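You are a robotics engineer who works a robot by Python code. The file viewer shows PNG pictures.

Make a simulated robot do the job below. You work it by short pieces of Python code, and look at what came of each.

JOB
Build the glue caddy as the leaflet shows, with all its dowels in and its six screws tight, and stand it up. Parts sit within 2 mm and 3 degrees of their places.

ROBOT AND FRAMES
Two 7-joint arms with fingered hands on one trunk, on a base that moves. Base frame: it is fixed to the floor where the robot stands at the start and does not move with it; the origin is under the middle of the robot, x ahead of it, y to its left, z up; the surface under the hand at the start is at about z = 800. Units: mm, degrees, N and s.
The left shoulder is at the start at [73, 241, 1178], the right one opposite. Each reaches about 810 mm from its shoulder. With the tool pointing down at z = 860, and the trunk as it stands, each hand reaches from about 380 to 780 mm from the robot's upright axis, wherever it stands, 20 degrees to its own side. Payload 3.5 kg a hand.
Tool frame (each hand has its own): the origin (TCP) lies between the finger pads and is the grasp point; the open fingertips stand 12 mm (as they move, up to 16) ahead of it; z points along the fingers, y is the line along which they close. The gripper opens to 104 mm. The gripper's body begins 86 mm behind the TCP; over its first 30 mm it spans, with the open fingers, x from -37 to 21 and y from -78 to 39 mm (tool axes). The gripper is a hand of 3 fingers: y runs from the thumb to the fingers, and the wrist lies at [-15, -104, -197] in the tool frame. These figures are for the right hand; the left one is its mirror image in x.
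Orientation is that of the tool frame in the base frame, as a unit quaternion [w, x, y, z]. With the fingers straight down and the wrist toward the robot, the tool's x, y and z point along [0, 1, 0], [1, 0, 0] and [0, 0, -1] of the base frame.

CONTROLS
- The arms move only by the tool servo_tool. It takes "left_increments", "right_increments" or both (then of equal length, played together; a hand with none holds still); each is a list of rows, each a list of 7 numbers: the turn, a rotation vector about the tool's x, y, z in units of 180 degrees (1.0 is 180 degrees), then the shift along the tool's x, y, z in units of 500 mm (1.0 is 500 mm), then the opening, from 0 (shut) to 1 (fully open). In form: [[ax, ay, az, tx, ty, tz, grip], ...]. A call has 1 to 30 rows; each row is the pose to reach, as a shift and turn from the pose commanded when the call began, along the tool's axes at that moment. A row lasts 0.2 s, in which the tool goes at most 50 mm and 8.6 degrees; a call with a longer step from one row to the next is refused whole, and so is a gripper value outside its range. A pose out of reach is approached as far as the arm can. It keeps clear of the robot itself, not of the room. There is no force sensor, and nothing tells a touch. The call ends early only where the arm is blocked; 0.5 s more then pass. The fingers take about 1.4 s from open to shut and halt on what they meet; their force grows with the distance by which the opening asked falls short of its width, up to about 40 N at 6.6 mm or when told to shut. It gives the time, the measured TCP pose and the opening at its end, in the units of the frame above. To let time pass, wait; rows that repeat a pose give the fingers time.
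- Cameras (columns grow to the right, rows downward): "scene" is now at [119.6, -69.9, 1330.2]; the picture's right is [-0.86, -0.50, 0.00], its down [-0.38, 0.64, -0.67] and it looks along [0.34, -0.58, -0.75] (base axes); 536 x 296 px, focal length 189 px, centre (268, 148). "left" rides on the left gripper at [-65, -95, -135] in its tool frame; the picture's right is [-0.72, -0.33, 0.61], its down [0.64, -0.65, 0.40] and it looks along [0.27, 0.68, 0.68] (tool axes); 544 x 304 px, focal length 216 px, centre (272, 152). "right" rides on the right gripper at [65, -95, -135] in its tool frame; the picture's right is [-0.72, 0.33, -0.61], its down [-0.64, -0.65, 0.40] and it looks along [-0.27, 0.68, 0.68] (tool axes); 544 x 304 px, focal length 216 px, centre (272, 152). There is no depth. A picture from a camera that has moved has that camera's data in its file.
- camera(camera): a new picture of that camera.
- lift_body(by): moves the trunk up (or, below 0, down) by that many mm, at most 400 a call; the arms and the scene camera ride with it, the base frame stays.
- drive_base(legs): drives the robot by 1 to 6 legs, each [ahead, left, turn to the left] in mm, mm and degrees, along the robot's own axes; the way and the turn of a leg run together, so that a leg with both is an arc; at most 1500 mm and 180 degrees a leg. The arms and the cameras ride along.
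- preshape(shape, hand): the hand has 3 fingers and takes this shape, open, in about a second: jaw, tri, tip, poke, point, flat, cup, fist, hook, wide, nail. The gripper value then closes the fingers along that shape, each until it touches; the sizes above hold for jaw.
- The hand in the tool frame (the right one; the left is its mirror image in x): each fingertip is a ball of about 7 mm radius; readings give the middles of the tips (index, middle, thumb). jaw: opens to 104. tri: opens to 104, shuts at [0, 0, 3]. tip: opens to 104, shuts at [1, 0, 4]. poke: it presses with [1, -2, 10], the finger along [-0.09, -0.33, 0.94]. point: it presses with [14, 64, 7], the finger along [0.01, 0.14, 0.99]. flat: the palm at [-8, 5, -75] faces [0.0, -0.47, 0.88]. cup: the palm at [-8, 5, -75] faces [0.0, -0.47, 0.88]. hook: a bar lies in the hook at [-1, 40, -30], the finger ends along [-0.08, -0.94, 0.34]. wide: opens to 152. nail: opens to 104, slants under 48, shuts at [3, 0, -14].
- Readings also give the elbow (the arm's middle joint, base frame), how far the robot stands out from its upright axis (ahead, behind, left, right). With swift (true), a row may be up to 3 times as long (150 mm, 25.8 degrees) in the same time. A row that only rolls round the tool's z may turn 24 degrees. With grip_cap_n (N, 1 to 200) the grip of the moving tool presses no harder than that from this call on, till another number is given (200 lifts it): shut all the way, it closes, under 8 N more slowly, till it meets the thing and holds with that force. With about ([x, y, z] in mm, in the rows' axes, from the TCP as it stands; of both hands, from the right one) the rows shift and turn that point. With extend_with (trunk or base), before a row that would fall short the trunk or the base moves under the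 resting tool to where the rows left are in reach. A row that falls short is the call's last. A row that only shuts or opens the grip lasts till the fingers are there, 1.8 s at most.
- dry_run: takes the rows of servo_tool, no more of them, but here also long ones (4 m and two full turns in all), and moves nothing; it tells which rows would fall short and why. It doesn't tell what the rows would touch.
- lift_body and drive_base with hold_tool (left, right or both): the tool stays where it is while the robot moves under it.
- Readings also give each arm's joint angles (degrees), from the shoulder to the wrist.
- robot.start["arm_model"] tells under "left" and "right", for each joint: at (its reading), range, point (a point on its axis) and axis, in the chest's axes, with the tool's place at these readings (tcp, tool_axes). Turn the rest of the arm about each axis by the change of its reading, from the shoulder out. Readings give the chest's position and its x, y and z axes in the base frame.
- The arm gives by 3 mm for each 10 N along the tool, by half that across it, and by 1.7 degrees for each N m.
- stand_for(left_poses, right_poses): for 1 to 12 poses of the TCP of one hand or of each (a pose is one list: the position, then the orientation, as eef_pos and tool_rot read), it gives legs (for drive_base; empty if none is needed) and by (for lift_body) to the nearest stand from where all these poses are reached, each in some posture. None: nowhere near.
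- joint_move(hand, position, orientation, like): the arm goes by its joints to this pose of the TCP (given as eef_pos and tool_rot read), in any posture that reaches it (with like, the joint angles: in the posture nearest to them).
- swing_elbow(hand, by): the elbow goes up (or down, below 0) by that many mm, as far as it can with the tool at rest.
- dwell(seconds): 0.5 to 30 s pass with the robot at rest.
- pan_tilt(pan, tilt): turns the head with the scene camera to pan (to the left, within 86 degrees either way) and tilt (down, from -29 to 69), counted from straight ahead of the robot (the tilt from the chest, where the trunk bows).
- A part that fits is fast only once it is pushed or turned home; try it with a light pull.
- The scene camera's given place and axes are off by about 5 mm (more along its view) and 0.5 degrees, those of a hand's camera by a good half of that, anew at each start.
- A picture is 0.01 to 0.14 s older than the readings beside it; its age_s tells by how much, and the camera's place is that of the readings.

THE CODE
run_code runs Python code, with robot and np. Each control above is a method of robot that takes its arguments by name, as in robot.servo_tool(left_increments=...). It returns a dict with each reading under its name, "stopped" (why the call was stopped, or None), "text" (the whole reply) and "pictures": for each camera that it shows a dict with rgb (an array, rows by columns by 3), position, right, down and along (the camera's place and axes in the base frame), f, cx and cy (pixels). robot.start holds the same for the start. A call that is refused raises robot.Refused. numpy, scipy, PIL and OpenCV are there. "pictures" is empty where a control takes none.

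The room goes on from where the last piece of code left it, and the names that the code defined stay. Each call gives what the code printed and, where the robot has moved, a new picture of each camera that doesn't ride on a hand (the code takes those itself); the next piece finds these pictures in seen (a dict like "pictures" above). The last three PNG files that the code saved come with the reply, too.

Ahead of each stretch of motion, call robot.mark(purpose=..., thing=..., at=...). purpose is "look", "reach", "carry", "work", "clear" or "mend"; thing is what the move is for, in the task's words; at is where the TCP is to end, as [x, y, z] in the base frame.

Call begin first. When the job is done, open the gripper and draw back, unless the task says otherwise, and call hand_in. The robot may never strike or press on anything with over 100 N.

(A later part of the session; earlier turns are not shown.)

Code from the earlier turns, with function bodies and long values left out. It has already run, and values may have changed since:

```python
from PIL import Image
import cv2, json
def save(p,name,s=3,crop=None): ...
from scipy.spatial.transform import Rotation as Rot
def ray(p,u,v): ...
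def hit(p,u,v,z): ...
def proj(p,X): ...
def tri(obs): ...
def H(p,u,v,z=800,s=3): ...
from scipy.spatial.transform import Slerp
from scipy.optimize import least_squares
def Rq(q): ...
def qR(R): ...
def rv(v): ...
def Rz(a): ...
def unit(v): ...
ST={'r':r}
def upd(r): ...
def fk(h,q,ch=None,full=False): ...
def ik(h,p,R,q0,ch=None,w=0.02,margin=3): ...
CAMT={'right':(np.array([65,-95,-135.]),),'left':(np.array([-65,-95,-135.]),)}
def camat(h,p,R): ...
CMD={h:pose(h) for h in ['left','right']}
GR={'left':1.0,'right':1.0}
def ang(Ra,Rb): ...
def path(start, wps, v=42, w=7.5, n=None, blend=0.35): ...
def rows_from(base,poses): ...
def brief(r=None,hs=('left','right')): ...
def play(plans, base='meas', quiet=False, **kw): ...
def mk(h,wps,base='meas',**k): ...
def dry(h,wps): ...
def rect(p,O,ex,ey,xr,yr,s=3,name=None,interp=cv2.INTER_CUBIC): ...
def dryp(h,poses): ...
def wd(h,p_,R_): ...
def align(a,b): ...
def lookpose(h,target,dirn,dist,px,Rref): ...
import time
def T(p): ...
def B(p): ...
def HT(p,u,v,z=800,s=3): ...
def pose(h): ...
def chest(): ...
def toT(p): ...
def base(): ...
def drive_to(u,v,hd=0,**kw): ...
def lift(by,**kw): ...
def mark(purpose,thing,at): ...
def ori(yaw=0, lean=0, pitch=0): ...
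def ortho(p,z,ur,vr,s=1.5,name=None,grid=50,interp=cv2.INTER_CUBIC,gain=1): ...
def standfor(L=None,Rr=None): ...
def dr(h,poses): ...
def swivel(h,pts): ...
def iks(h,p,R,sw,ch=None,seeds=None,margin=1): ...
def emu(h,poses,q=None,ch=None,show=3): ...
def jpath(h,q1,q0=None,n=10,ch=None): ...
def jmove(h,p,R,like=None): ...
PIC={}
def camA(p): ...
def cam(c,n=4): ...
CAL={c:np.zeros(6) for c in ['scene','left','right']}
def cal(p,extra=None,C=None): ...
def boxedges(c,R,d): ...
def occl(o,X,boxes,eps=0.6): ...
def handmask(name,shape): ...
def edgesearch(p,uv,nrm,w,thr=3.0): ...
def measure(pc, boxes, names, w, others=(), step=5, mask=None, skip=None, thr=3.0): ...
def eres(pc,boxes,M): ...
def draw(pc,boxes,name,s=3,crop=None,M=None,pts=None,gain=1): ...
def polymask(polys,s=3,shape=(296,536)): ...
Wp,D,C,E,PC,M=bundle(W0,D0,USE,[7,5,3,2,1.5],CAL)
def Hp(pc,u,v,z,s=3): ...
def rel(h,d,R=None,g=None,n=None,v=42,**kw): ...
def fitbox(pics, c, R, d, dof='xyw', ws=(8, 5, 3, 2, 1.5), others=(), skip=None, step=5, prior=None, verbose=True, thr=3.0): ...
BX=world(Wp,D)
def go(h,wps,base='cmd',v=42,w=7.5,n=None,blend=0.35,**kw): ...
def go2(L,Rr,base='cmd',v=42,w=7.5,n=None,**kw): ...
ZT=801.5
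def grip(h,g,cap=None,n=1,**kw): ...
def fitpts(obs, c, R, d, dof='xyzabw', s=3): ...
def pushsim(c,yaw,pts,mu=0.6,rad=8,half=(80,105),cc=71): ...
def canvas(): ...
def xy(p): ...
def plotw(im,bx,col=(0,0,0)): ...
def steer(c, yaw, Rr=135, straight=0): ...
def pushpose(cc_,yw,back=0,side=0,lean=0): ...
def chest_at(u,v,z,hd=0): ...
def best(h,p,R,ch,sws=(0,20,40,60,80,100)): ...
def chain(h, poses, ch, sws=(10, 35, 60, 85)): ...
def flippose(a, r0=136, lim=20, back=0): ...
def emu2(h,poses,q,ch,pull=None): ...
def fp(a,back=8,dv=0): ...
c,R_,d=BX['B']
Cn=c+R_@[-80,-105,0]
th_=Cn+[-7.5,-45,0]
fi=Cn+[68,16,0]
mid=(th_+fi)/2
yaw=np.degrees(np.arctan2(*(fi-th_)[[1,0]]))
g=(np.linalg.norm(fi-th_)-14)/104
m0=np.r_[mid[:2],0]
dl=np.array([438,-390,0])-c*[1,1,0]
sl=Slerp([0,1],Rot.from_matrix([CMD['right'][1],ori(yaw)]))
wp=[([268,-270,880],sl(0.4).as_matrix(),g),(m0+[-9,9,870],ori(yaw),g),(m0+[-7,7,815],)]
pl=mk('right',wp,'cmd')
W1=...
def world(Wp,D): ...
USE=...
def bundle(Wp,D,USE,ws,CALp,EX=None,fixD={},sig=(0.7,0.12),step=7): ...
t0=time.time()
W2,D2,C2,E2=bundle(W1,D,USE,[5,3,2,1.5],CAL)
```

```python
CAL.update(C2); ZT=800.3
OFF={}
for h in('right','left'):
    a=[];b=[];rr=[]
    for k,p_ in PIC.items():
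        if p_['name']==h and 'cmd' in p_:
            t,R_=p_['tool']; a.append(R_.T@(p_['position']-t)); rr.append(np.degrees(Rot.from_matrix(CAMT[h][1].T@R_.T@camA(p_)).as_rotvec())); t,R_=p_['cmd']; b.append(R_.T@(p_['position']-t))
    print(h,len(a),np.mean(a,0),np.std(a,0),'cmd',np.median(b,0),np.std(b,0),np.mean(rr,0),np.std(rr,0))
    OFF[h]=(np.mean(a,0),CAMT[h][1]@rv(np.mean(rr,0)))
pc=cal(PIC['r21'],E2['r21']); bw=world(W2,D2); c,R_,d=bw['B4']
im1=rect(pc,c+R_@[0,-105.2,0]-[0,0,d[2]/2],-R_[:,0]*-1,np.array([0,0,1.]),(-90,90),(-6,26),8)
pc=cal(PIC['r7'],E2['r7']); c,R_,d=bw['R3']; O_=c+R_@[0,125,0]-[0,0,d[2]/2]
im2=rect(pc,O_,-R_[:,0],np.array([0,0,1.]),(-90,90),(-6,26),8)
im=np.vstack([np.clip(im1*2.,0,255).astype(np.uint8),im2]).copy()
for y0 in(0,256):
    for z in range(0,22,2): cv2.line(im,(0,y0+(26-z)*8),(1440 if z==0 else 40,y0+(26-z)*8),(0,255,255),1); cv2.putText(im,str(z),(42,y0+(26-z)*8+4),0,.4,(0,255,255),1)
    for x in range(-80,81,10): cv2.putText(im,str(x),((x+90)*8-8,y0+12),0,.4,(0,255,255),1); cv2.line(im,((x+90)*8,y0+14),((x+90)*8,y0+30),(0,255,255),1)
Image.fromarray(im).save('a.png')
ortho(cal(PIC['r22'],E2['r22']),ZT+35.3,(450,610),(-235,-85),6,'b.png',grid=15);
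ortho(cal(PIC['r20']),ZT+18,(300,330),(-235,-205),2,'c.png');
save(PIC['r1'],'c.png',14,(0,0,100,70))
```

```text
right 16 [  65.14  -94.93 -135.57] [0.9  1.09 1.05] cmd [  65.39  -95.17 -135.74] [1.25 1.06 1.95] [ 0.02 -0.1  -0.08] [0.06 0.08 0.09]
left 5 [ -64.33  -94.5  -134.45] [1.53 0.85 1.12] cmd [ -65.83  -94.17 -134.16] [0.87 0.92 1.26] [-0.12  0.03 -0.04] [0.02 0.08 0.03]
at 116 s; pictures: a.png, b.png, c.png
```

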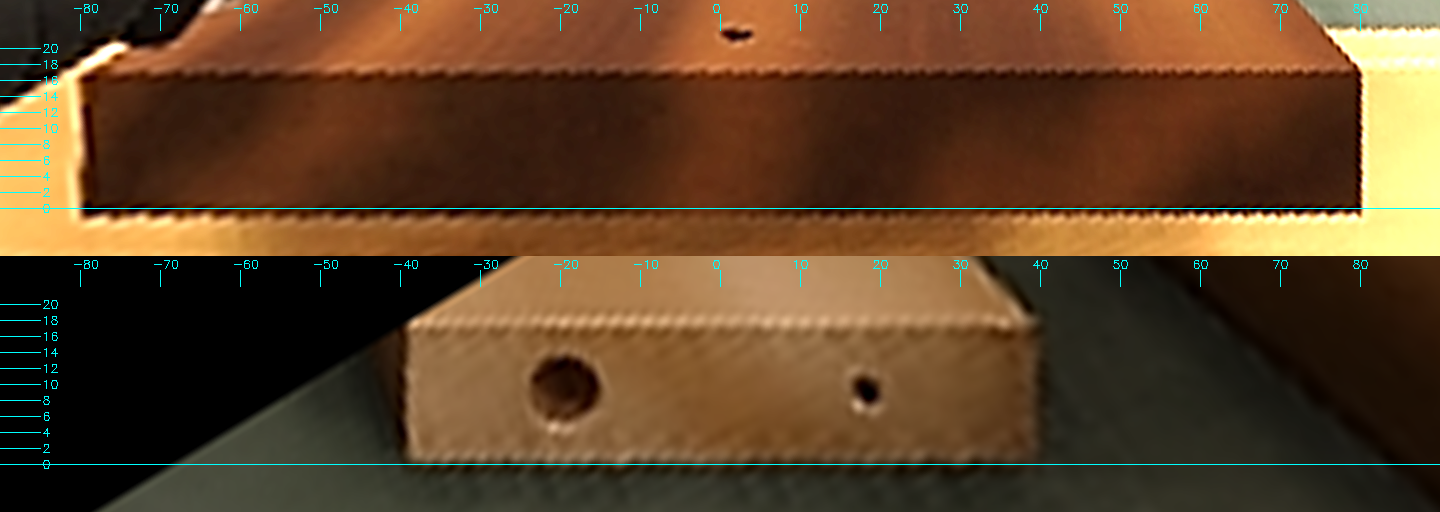

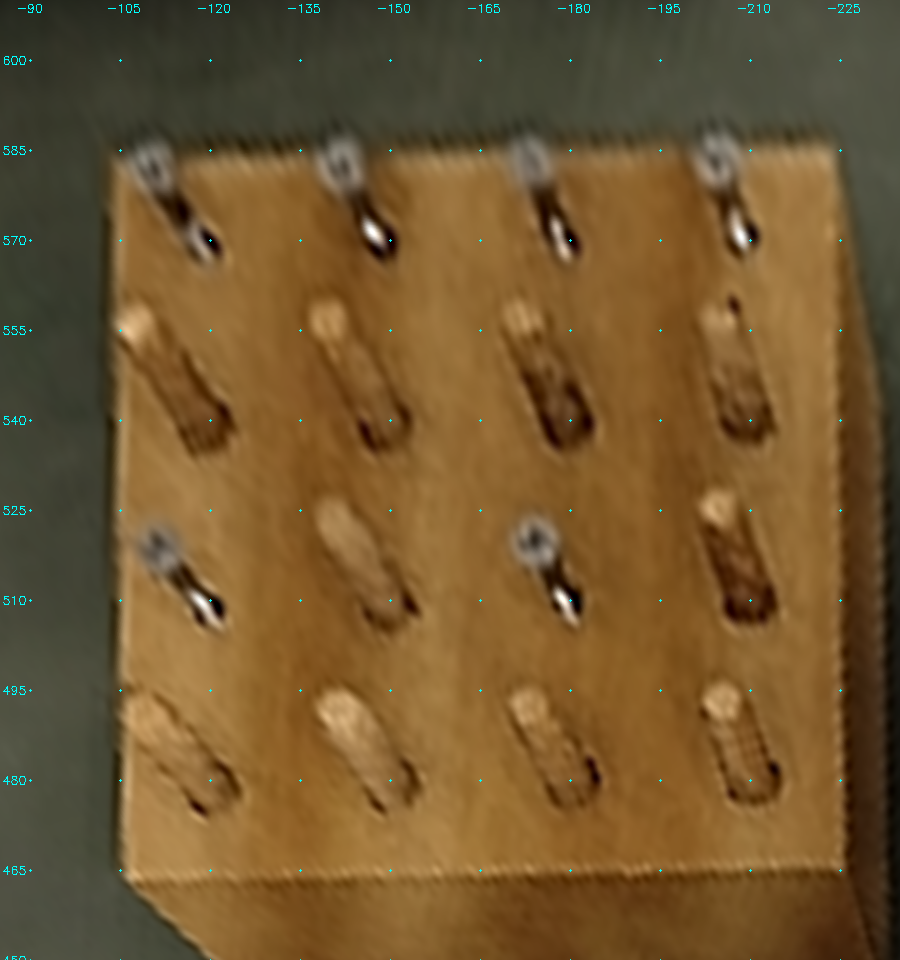

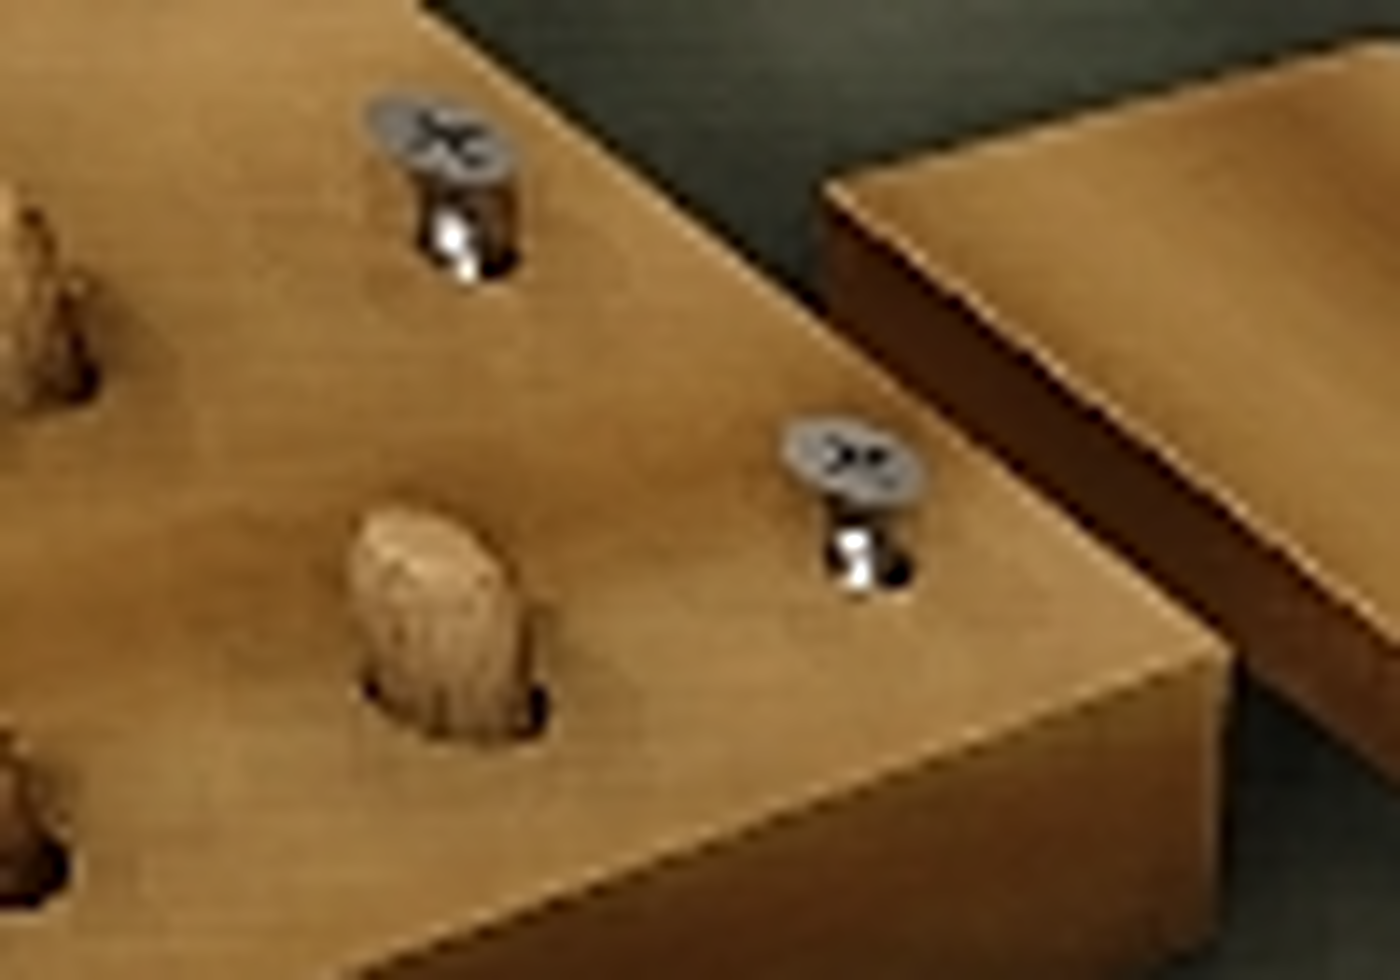

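```python
ZT=800.2
D3=dict(D2); D3.update(zt=ZT,th=18,pl=210,pw=160,L=250,rw=80,hw=60,kw=120,kh=35)
bw=world(W2,D3); BX={'K':bw['K'],'TB':bw['TB'],'R2':bw['R2'],'R3':bw['R3'],'H':bw['H1'],'A':bw['A2'],'B':bw['B5']}
def slot(i,j):  # i row from the front, j column from the right
    c,R_,d=BX['K']; return c+R_@[-45+30*i,-45+30*j,17.5]
def tcpcam(p):
    o,A=OFF[p['name']]; U,_,Vt=np.linalg.svd(camA(p)); R_=U@Vt@A.T; return p['position']-R_@o,R_
def shape(h,s):
    r=upd(robot.preshape(shape=s,hand=h)); GR[h]=1.0; print(s,r[h+'_opening'],r[h+'_fingertips']); return r
mark('reach','dowel',slot(0,0)+[0,0,13])
drive_to(-40,-240)
shape('right','tip')
go('right',[(slot(0,0)+[0,0,50],ori(20),0.2)],v=20)
grip('right',0.2)
PIC['r23']=cam('right'); t,R_=tcpcam(PIC['r23']); print(t)
tips=[t+R_@np.array(x) for x in ST['r']['right_fingertips']]
draw(cal(PIC['r23']),{'K':BX['K']},'a.png',8,(170,110,340,260),pts=tips+[slot(i,j)+[0,0,15] for i in range(4) for j in range(4)],gain=1.3);
PIC['s23']=cam('scene'); save(PIC['s23'],'b.png',8,(200,40,360,160))
```

```text
base T (array([ -38.82, -240.69,    0.  ]), 0.3000000000000007) stopped None
tip 94.2 [[-0.5, 58.2, 3.1], [-8.1, -2.9, -42.6], [-0.1, -56.2, 3.3]]
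right p [ 479.42 -209.31  886.4 ] z [ 0.  0. -1.] y [0.94 0.34 0.  ] open 37.5 cmd-meas [ 0.75 -1.09 -1.2 ] 0.12 q [49.7, 3.8, -50.7, 97.2, 14.6, -88.8, 35.8]
t 119.4 stopped None
right p [ 479.42 -209.31  886.4 ] z [-0.  0. -1.] y [ 0.94  0.34 -0.  ] open 21.3 cmd-meas [ 0.75 -1.09 -1.2 ] 0.13 q [49.7, 3.8, -50.7, 97.2, 14.7, -88.8, 35.8]
t 120.2 stopped None
tips [[0.0, 17.0, 3.4], [-8.3, -2.8, -48.0], [-0.2, -19.9, 3.0]]
[ 479.63 -209.17  886.14]
at 120 s; pictures: scene, a.png, b.png
```

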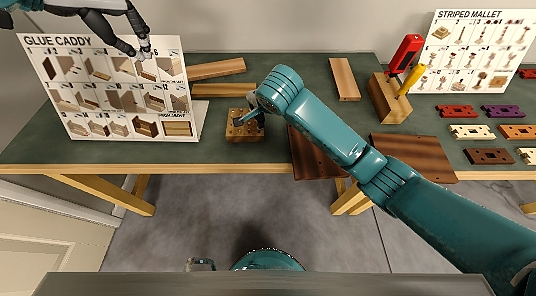

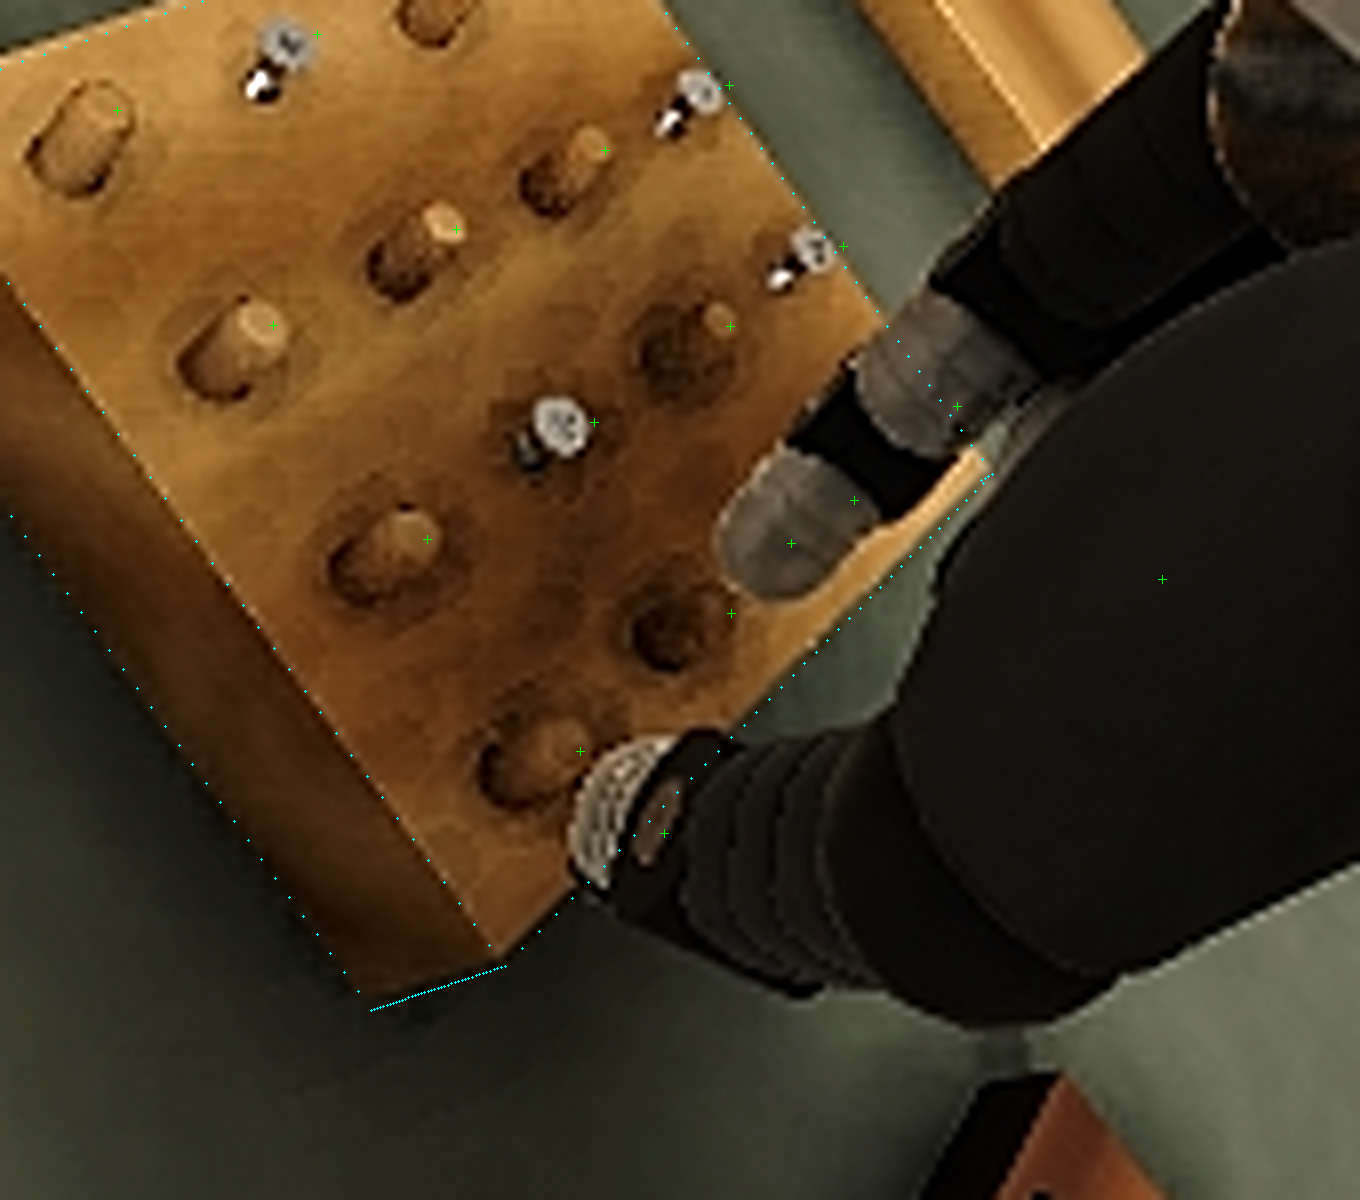

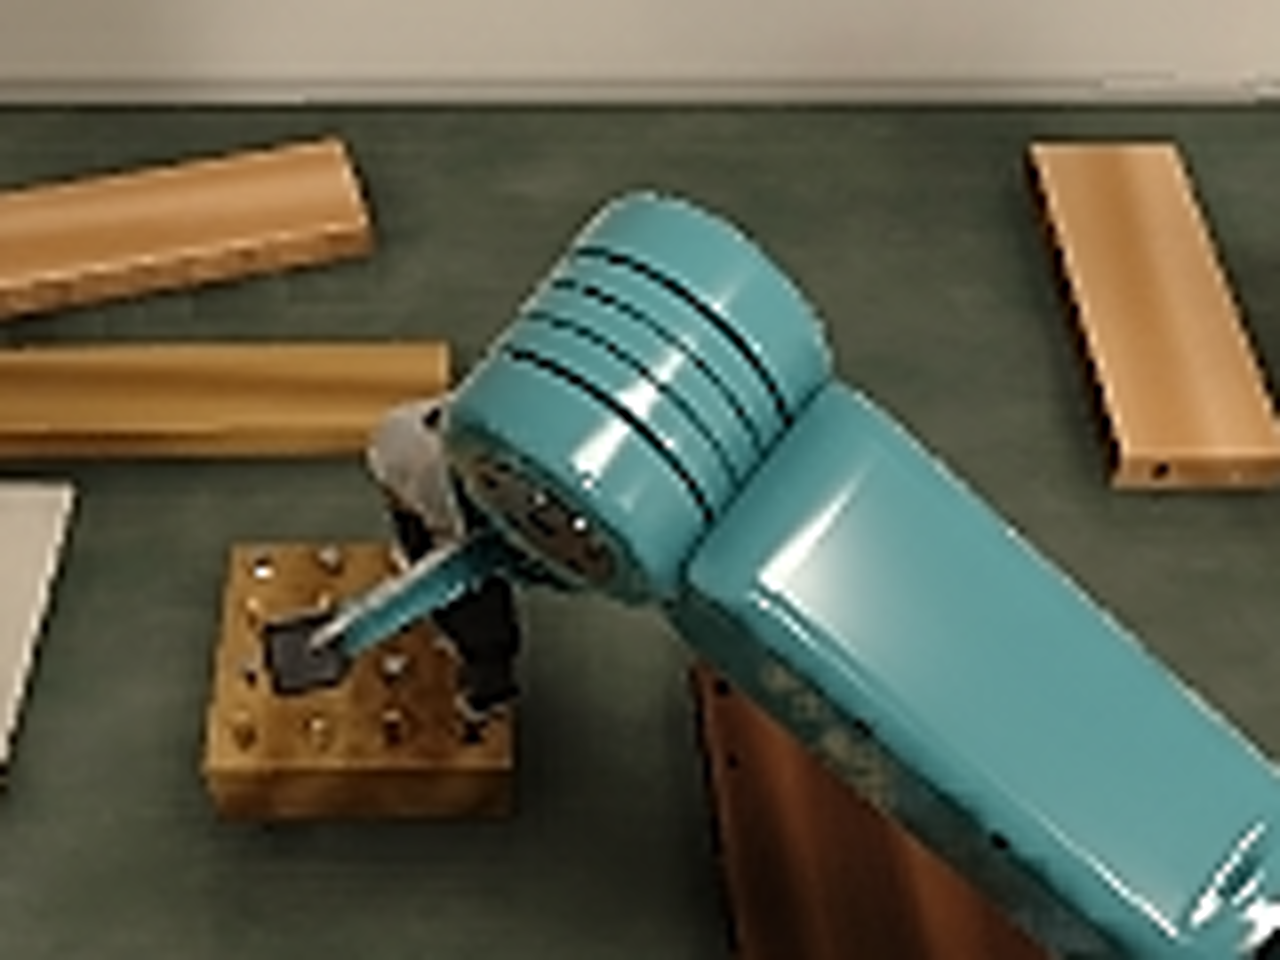

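```python
def fitcam(p,boxes,ws=(3,2,1.5),sig=(1.0,0.12),skip=None,step=4,verbose=True):
    # correct the picture's camera pose against known boxes
    x=np.zeros(6)
    for w in ws:
        M=measure(cal(p,x),boxes,list(boxes),w,step=step,skip=skip); sc=max(w/5,0.35)
        def f(x):
            e=eres(cal(p,x),boxes,M); return np.r_[np.sign(e)*np.sqrt(np.log1p((e/sc)**2))*sc/0.6,x/np.repeat(sig,3)]
        s=least_squares(f,x,max_nfev=15);x=s.x
    e=eres(cal(p,x),boxes,M)
    if verbose: print('camfit',x,'n',len(e),'med',np.median(np.abs(e)).round(2))
    q=cal(p,x); o,A=OFF[p['name']] if p['name']!='scene' else (None,None)
    if o is not None:
        c=CAL[p['name']]; R_=camA(q)@rv(c[3:]).T@A.T; q['tcp']=(q['position']-R_@(o+A@c[:3]),R_)
    return q
nobottom=lambda n,ei,a,b,n1,n2:max(a[2],b[2])<ZT+2
pc=fitcam(PIC['r23'],{'K':BX['K']},skip=nobottom); print(pc['tcp'][0],CMD['right'][0])
ortho(pc,ZT+35+15,(460,560),(-225,-135),8,'a.png',grid=15);
Rg=ori(20,-20); tipc=np.array([0,-1.0,3.3])
Pg=slot(0,0)+[0,0,10]-Rg@tipc
bias=CMD['right'][0]-pc['tcp'][0]; print(bias)
go('right',[(Pg+bias+[0,0,16],Rg,0.14)],v=15)
PIC['r24']=cam('right'); pc=fitcam(PIC['r24'],{'K':BX['K']},skip=nobottom); t,R_=pc['tcp']; print(t-Pg,ST['r']['right_fingertips'])
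tips=[t+R_@np.array(x) for x in ST['r']['right_fingertips']]
draw(pc,{'K':BX['K']},'b.png',10,(190,130,320,240),pts=tips+[slot(i,j)+[0,0,h_] for i in range(4) for j in range(4) for h_ in(0,15)],gain=1.5);
```

```text
camfit [ 0.55  0.86  0.45 -0.07  0.03 -0.  ] n 65 med 0.05
[ 479.86 -210.43  885.81] [ 480.17 -210.41  885.2 ]
[ 0.31  0.02 -0.61]
right p [ 480.44 -208.91  863.3 ] z [ 0.12 -0.33 -0.94] y [0.94 0.34 0.  ] open 14.8 cmd-meas [ 0.6  -0.08  0.39] 0.5 q [55.1, -1.2, -65.4, 88.8, 3.1, -95.0, 37.4]
t 121.6 stopped None
camfit [-0.39  0.14  0.25  0.    0.01  0.01] n 75 med 0.07
[-0.34  0.21 14.6 ] [[0.9, 14.0, 3.0], [-9.3, -2.9, -47.4], [1.7, -14.7, 3.4]]
at 122 s; pictures: scene, a.png, b.png
```

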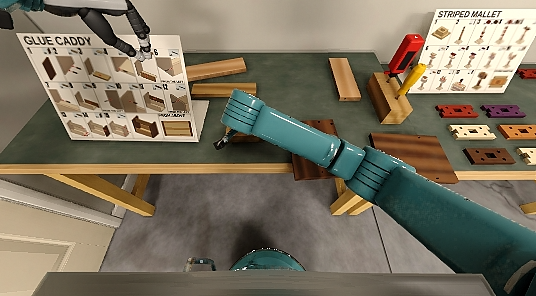

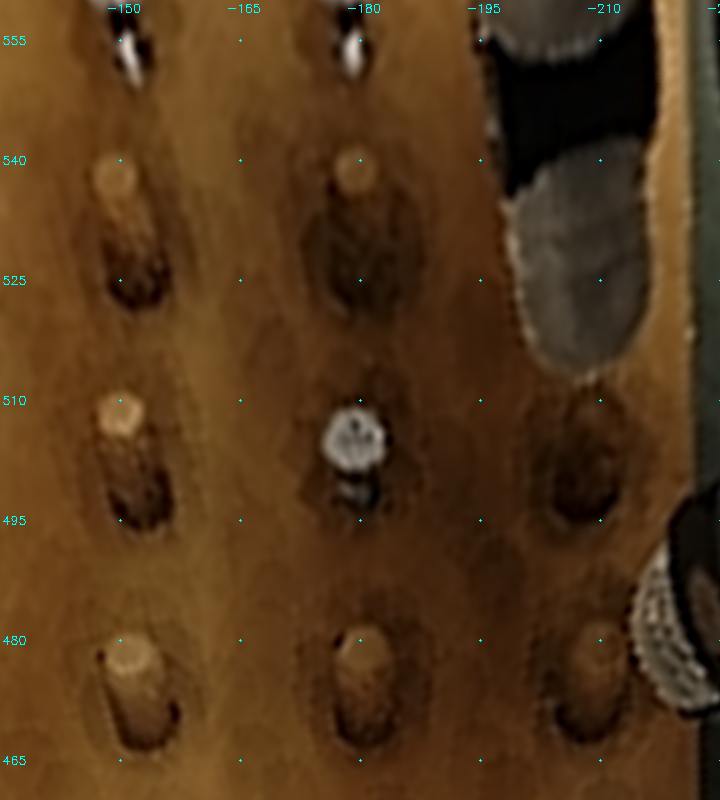

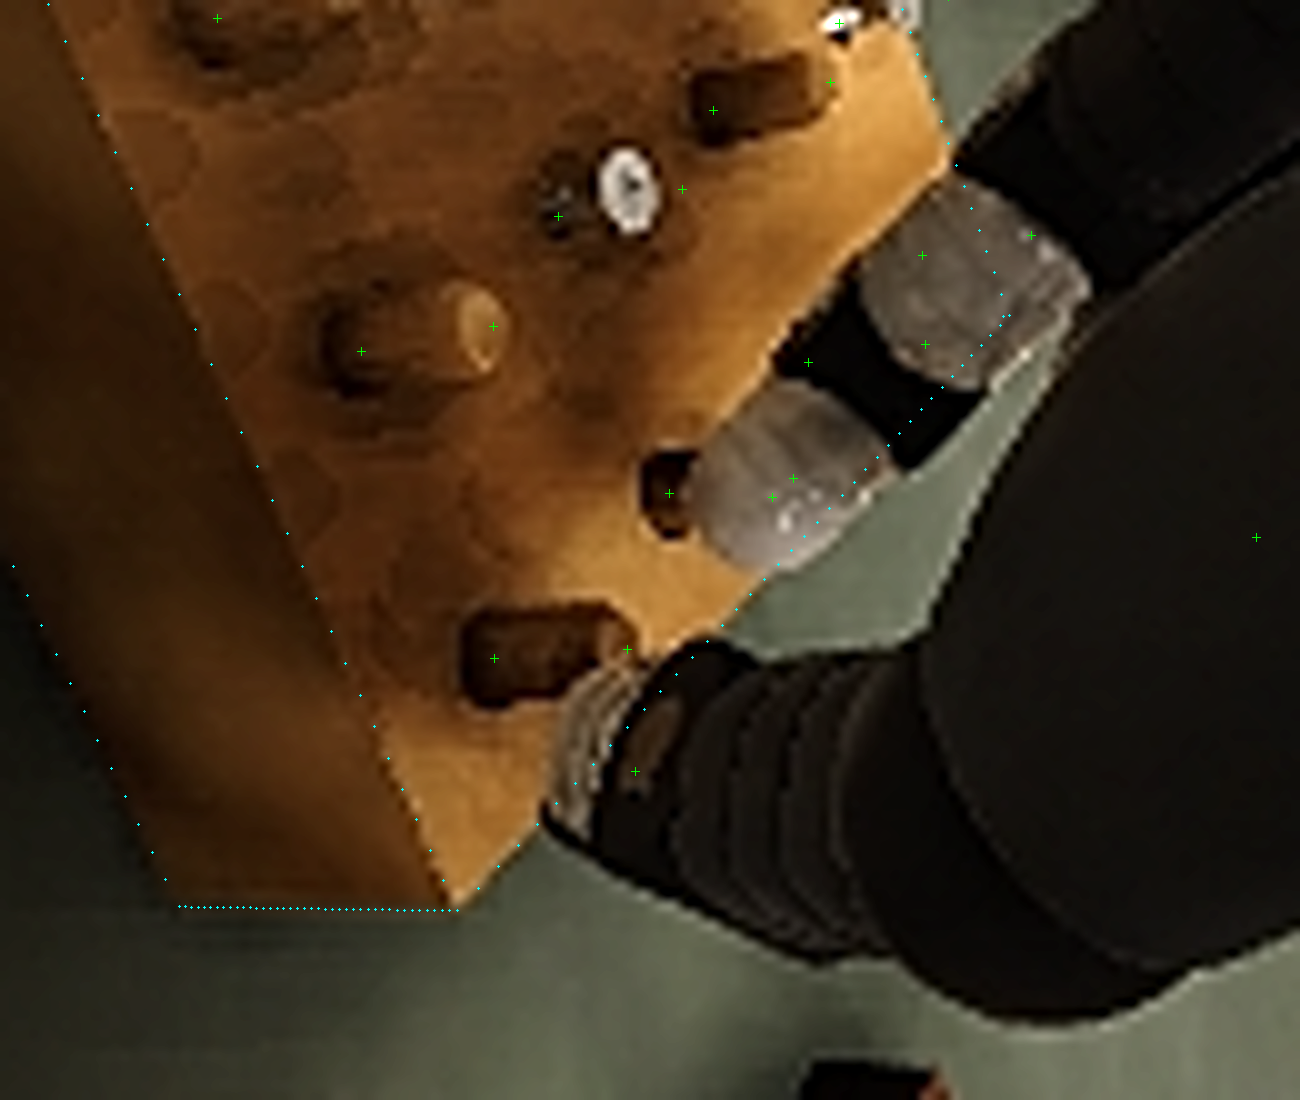

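```python
rel('right',[0.6,0.3,-15.2],v=8)
PIC['r25']=cam('right'); pc=fitcam(PIC['r25'],{'K':BX['K']},skip=nobottom); print(pc['tcp'][0]-Pg)
grip('right',0.0,cap=20)
PIC['r26']=cam('right'); pg=fitcam(PIC['r26'],{'K':BX['K']},skip=nobottom); t,R_=pg['tcp']; print(t-Pg)
DW=(R_.T@(slot(0,0)-t),R_.T@np.array([0,0,-1.]))   # point of the dowel at the block's top, and its direction, in the tool
mark('carry','dowel',[535,-416,840])
rel('right',[0,0,42],v=9)
PIC['r27']=cam('right'); p2=fitcam(PIC['r27'],{'K':BX['K']},skip=nobottom); t2,R2_=p2['tcp']; print(ST['r']['right_fingertips'],ST['r']['right_opening'])
cr=(205,150,290,230)
a=draw(pg,{},None,9,cr,pts=[slot(0,0)+[0,0,h_] for h_ in(0,14)],gain=1.8); b=draw(p2,{},None,9,cr,pts=[t2+R2_@(DW[0]+DW[1]*k) for k in(-14,0,10,16,21)],gain=1.8)
Image.fromarray(np.hstack([a,b])).save('a.png')
```

```text
right p [ 480.17 -208.48  848.5 ] z [ 0.12 -0.32 -0.94] y [0.94 0.34 0.  ] open 14.9 cmd-meas [ 1.47 -0.2  -0.01] 0.23 q [53.9, -1.1, -66.0, 87.2, 2.2, -92.7, 38.0]
t 122.7 stopped None
camfit [ 0.11  0.19  0.25 -0.03 -0.01  0.02] n 71 med 0.1
[0.16 0.53 0.26]
right p [ 480.35 -208.41  848.7 ] z [ 0.12 -0.32 -0.94] y [0.94 0.34 0.  ] open 3.9 cmd-meas [ 1.29 -0.28 -0.21] 0.23 q [53.9, -1.1, -66.0, 87.1, 2.2, -92.7, 38.0]
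t 124.7 stopped None
tips [[0.7, 5.2, 3.9], [-8.8, -3.4, -52.5], [-0.4, -12.4, 3.4]]
camfit [ 0.06  0.22  0.38 -0.04 -0.02  0.02] n 70 med 0.11
[0.52 0.69 0.3 ]
right p [ 479.83 -208.18  891.2 ] z [ 0.12 -0.32 -0.94] y [0.94 0.34 0.  ] open 0.0 cmd-meas [ 1.81 -0.5  -0.71] 0.26 q [58.4, -1.2, -65.0, 91.0, 6.2, -98.5, 37.4]
t 126.8 stopped None
camfit [-1.48 -0.27  0.02 -0.   -0.12 -0.02] n 85 med 0.07
[[0.7, 5.2, 3.9], [-9.1, -4.8, -46.8], [-0.5, -6.8, 3.4]] 0.0
at 127 s; pictures: scene, a.png
```

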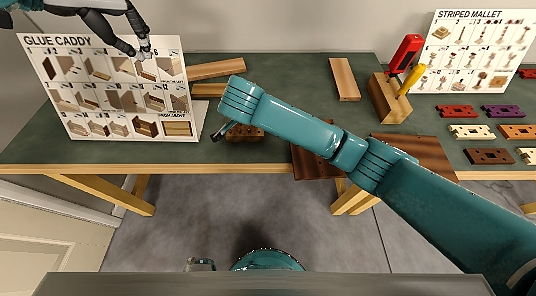

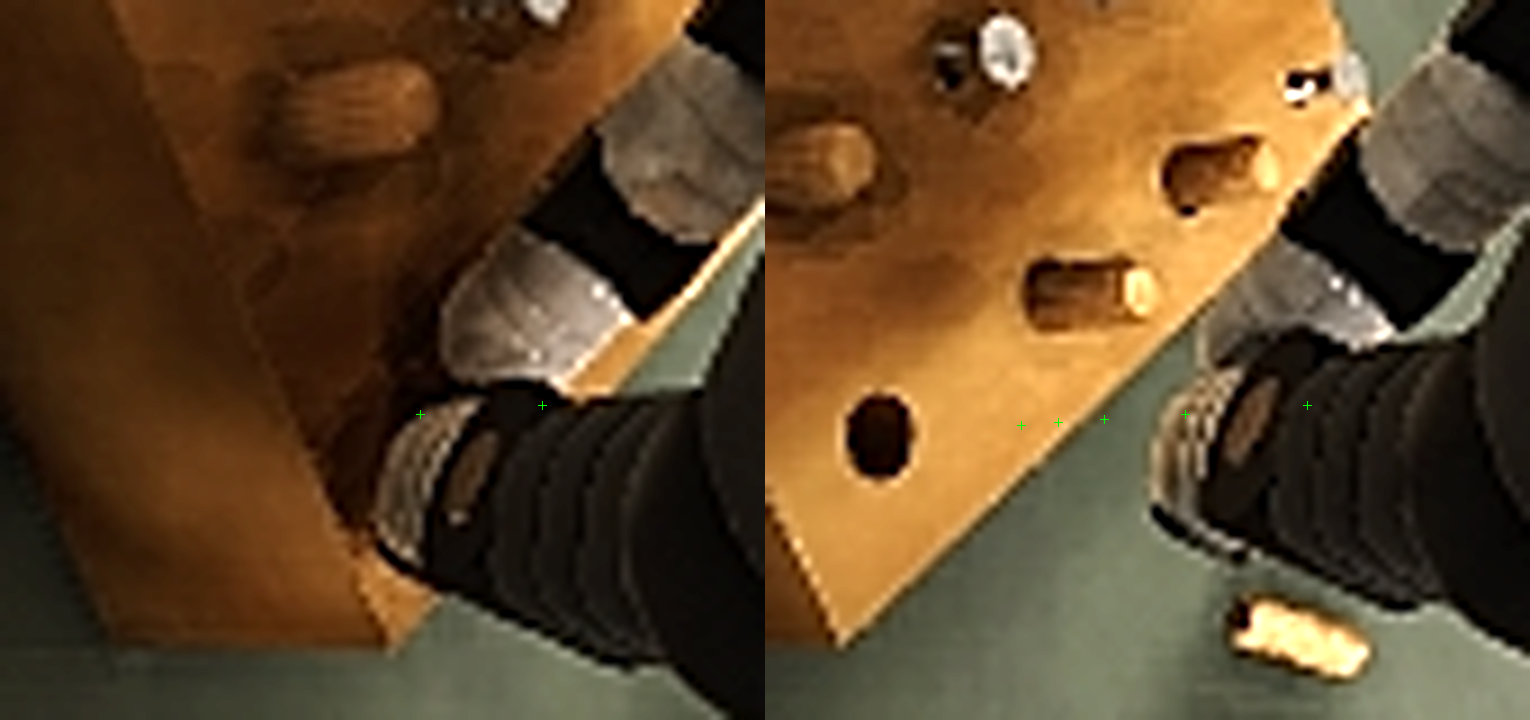

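```python
ortho(p2,ZT+4,(440,560),(-320,-200),7,'a.png',grid=10);
PIC['l27']=cam('left'); save(PIC['l27'],'b.png')
save(PIC['r26'],'c.png',6,(150,90,400,290))
```

```text
at 127 s; pictures: a.png, b.png, c.png
```

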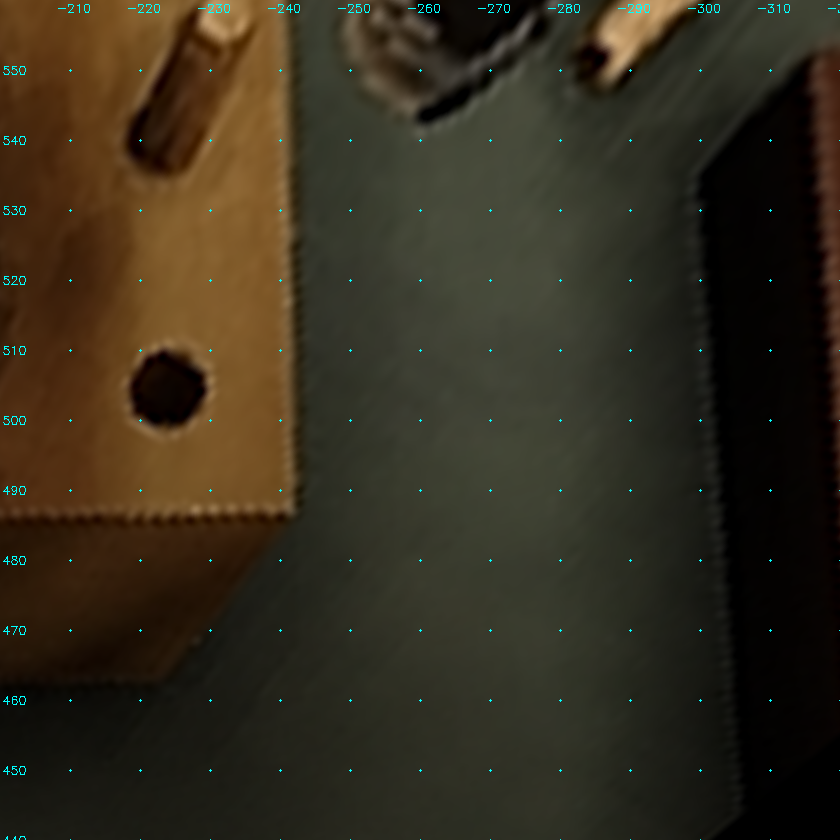

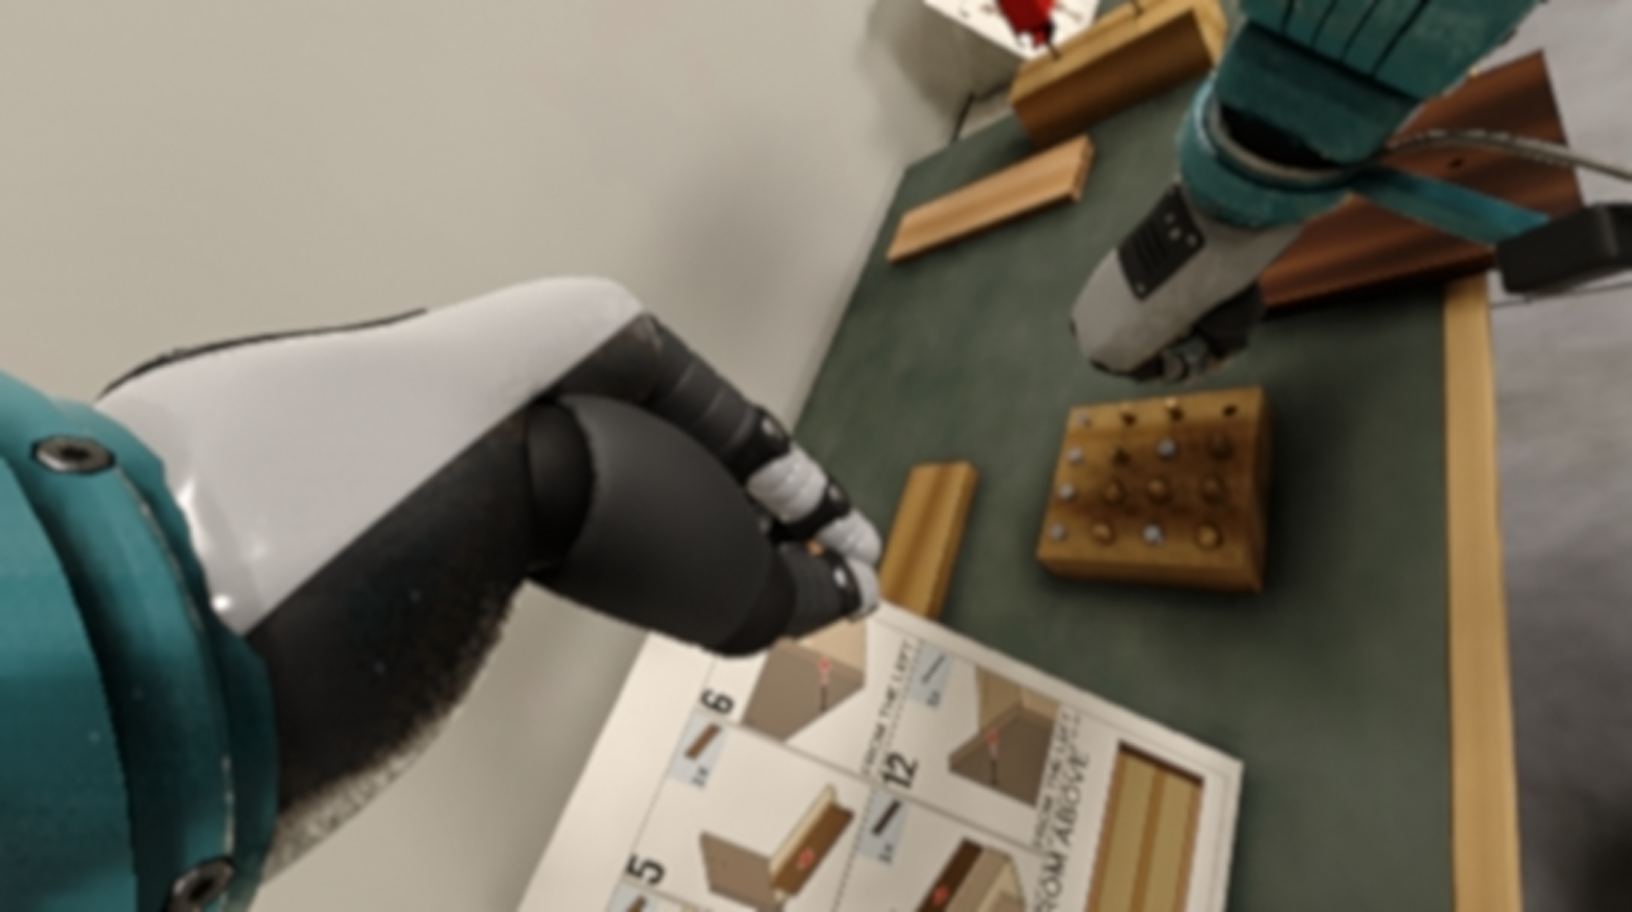

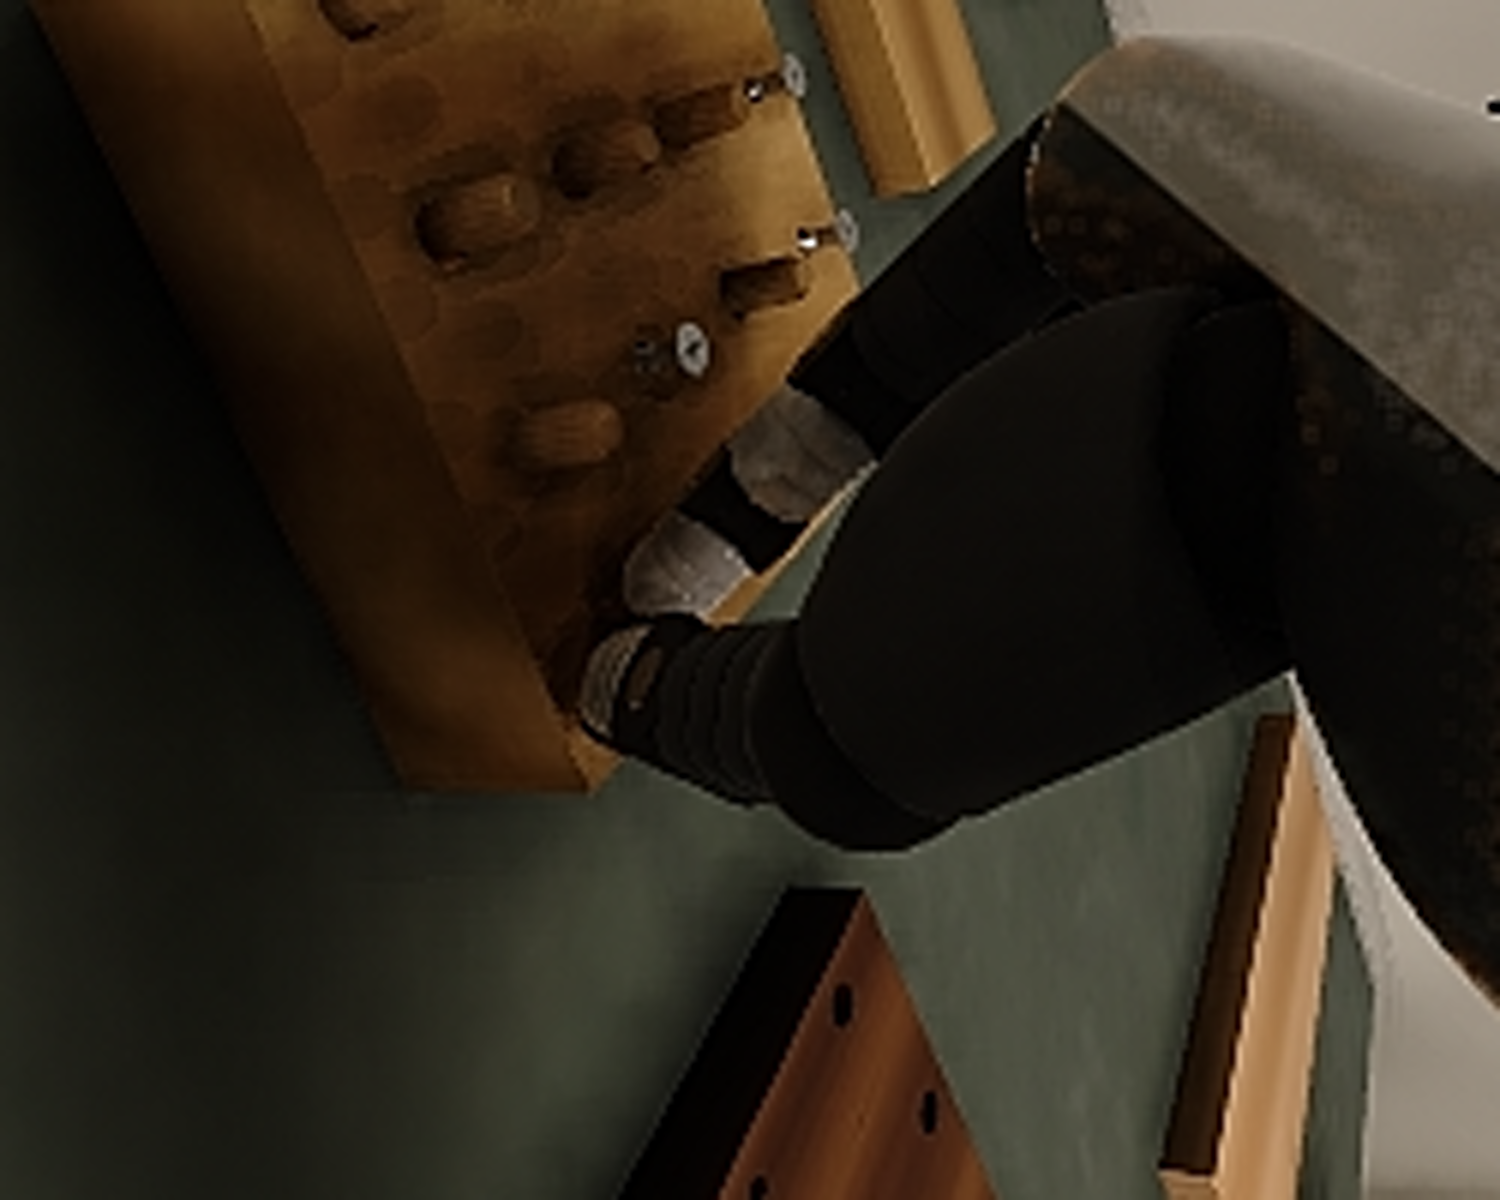

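```python
mark('reach','dowel',slot(1,0)+[0,0,12])
shape('right','tri')
Rg=ori(0,0)
go('right',[(slot(0,1)+[0,0,48],Rg,0.16)],v=10)
grip('right',0.16)
PIC['r28']=cam('right'); pc=fitcam(PIC['r28'],{'K':BX['K']},skip=nobottom); t,R_=pc['tcp']; print(t,CMD['right'][0]-t)
tips=[t+R_@np.array(x) for x in ST['r']['right_fingertips']]
draw(pc,{'K':BX['K']},'a.png',6,(170,110,400,270),pts=tips+[slot(i,j)+[0,0,14] for i in range(4) for j in range(4)],gain=1.5);
PIC['l28']=cam('left'); save(PIC['l28'],'b.png',8,(330,50,500,200))
```

```text
tri 92.8 [[7.7, 53.1, 4.3], [-8.9, 49.6, 4.4], [0.0, -54.6, 2.8]]
right p [ 477.41 -179.24  884.2 ] z [-0. -0. -1.] y [ 1. -0. -0.] open 23.3 cmd-meas [ 2.29 -1.17 -1.  ] 0.26 q [59.3, -1.6, -64.5, 88.3, 12.0, -96.1, 65.0]
t 129.2 stopped None
right p [ 477.28 -179.19  884.4 ] z [ 0.   -0.01 -1.  ] y [1. 0. 0.] open 16.0 cmd-meas [ 2.42 -1.23 -1.2 ] 0.34 q [59.3, -1.6, -64.5, 88.4, 12.0, -96.1, 64.9]
t 129.9 stopped None
tips [[7.6, 12.9, 4.5], [-8.7, 12.8, 2.8], [1.0, -12.9, 1.3]]
camfit [-0.14  0.89 -0.99 -0.03  0.    0.01] n 59 med 0.03
[ 478.82 -179.9   883.98] [ 0.88 -0.51 -0.78]
at 130 s; pictures: scene, a.png, b.png
```

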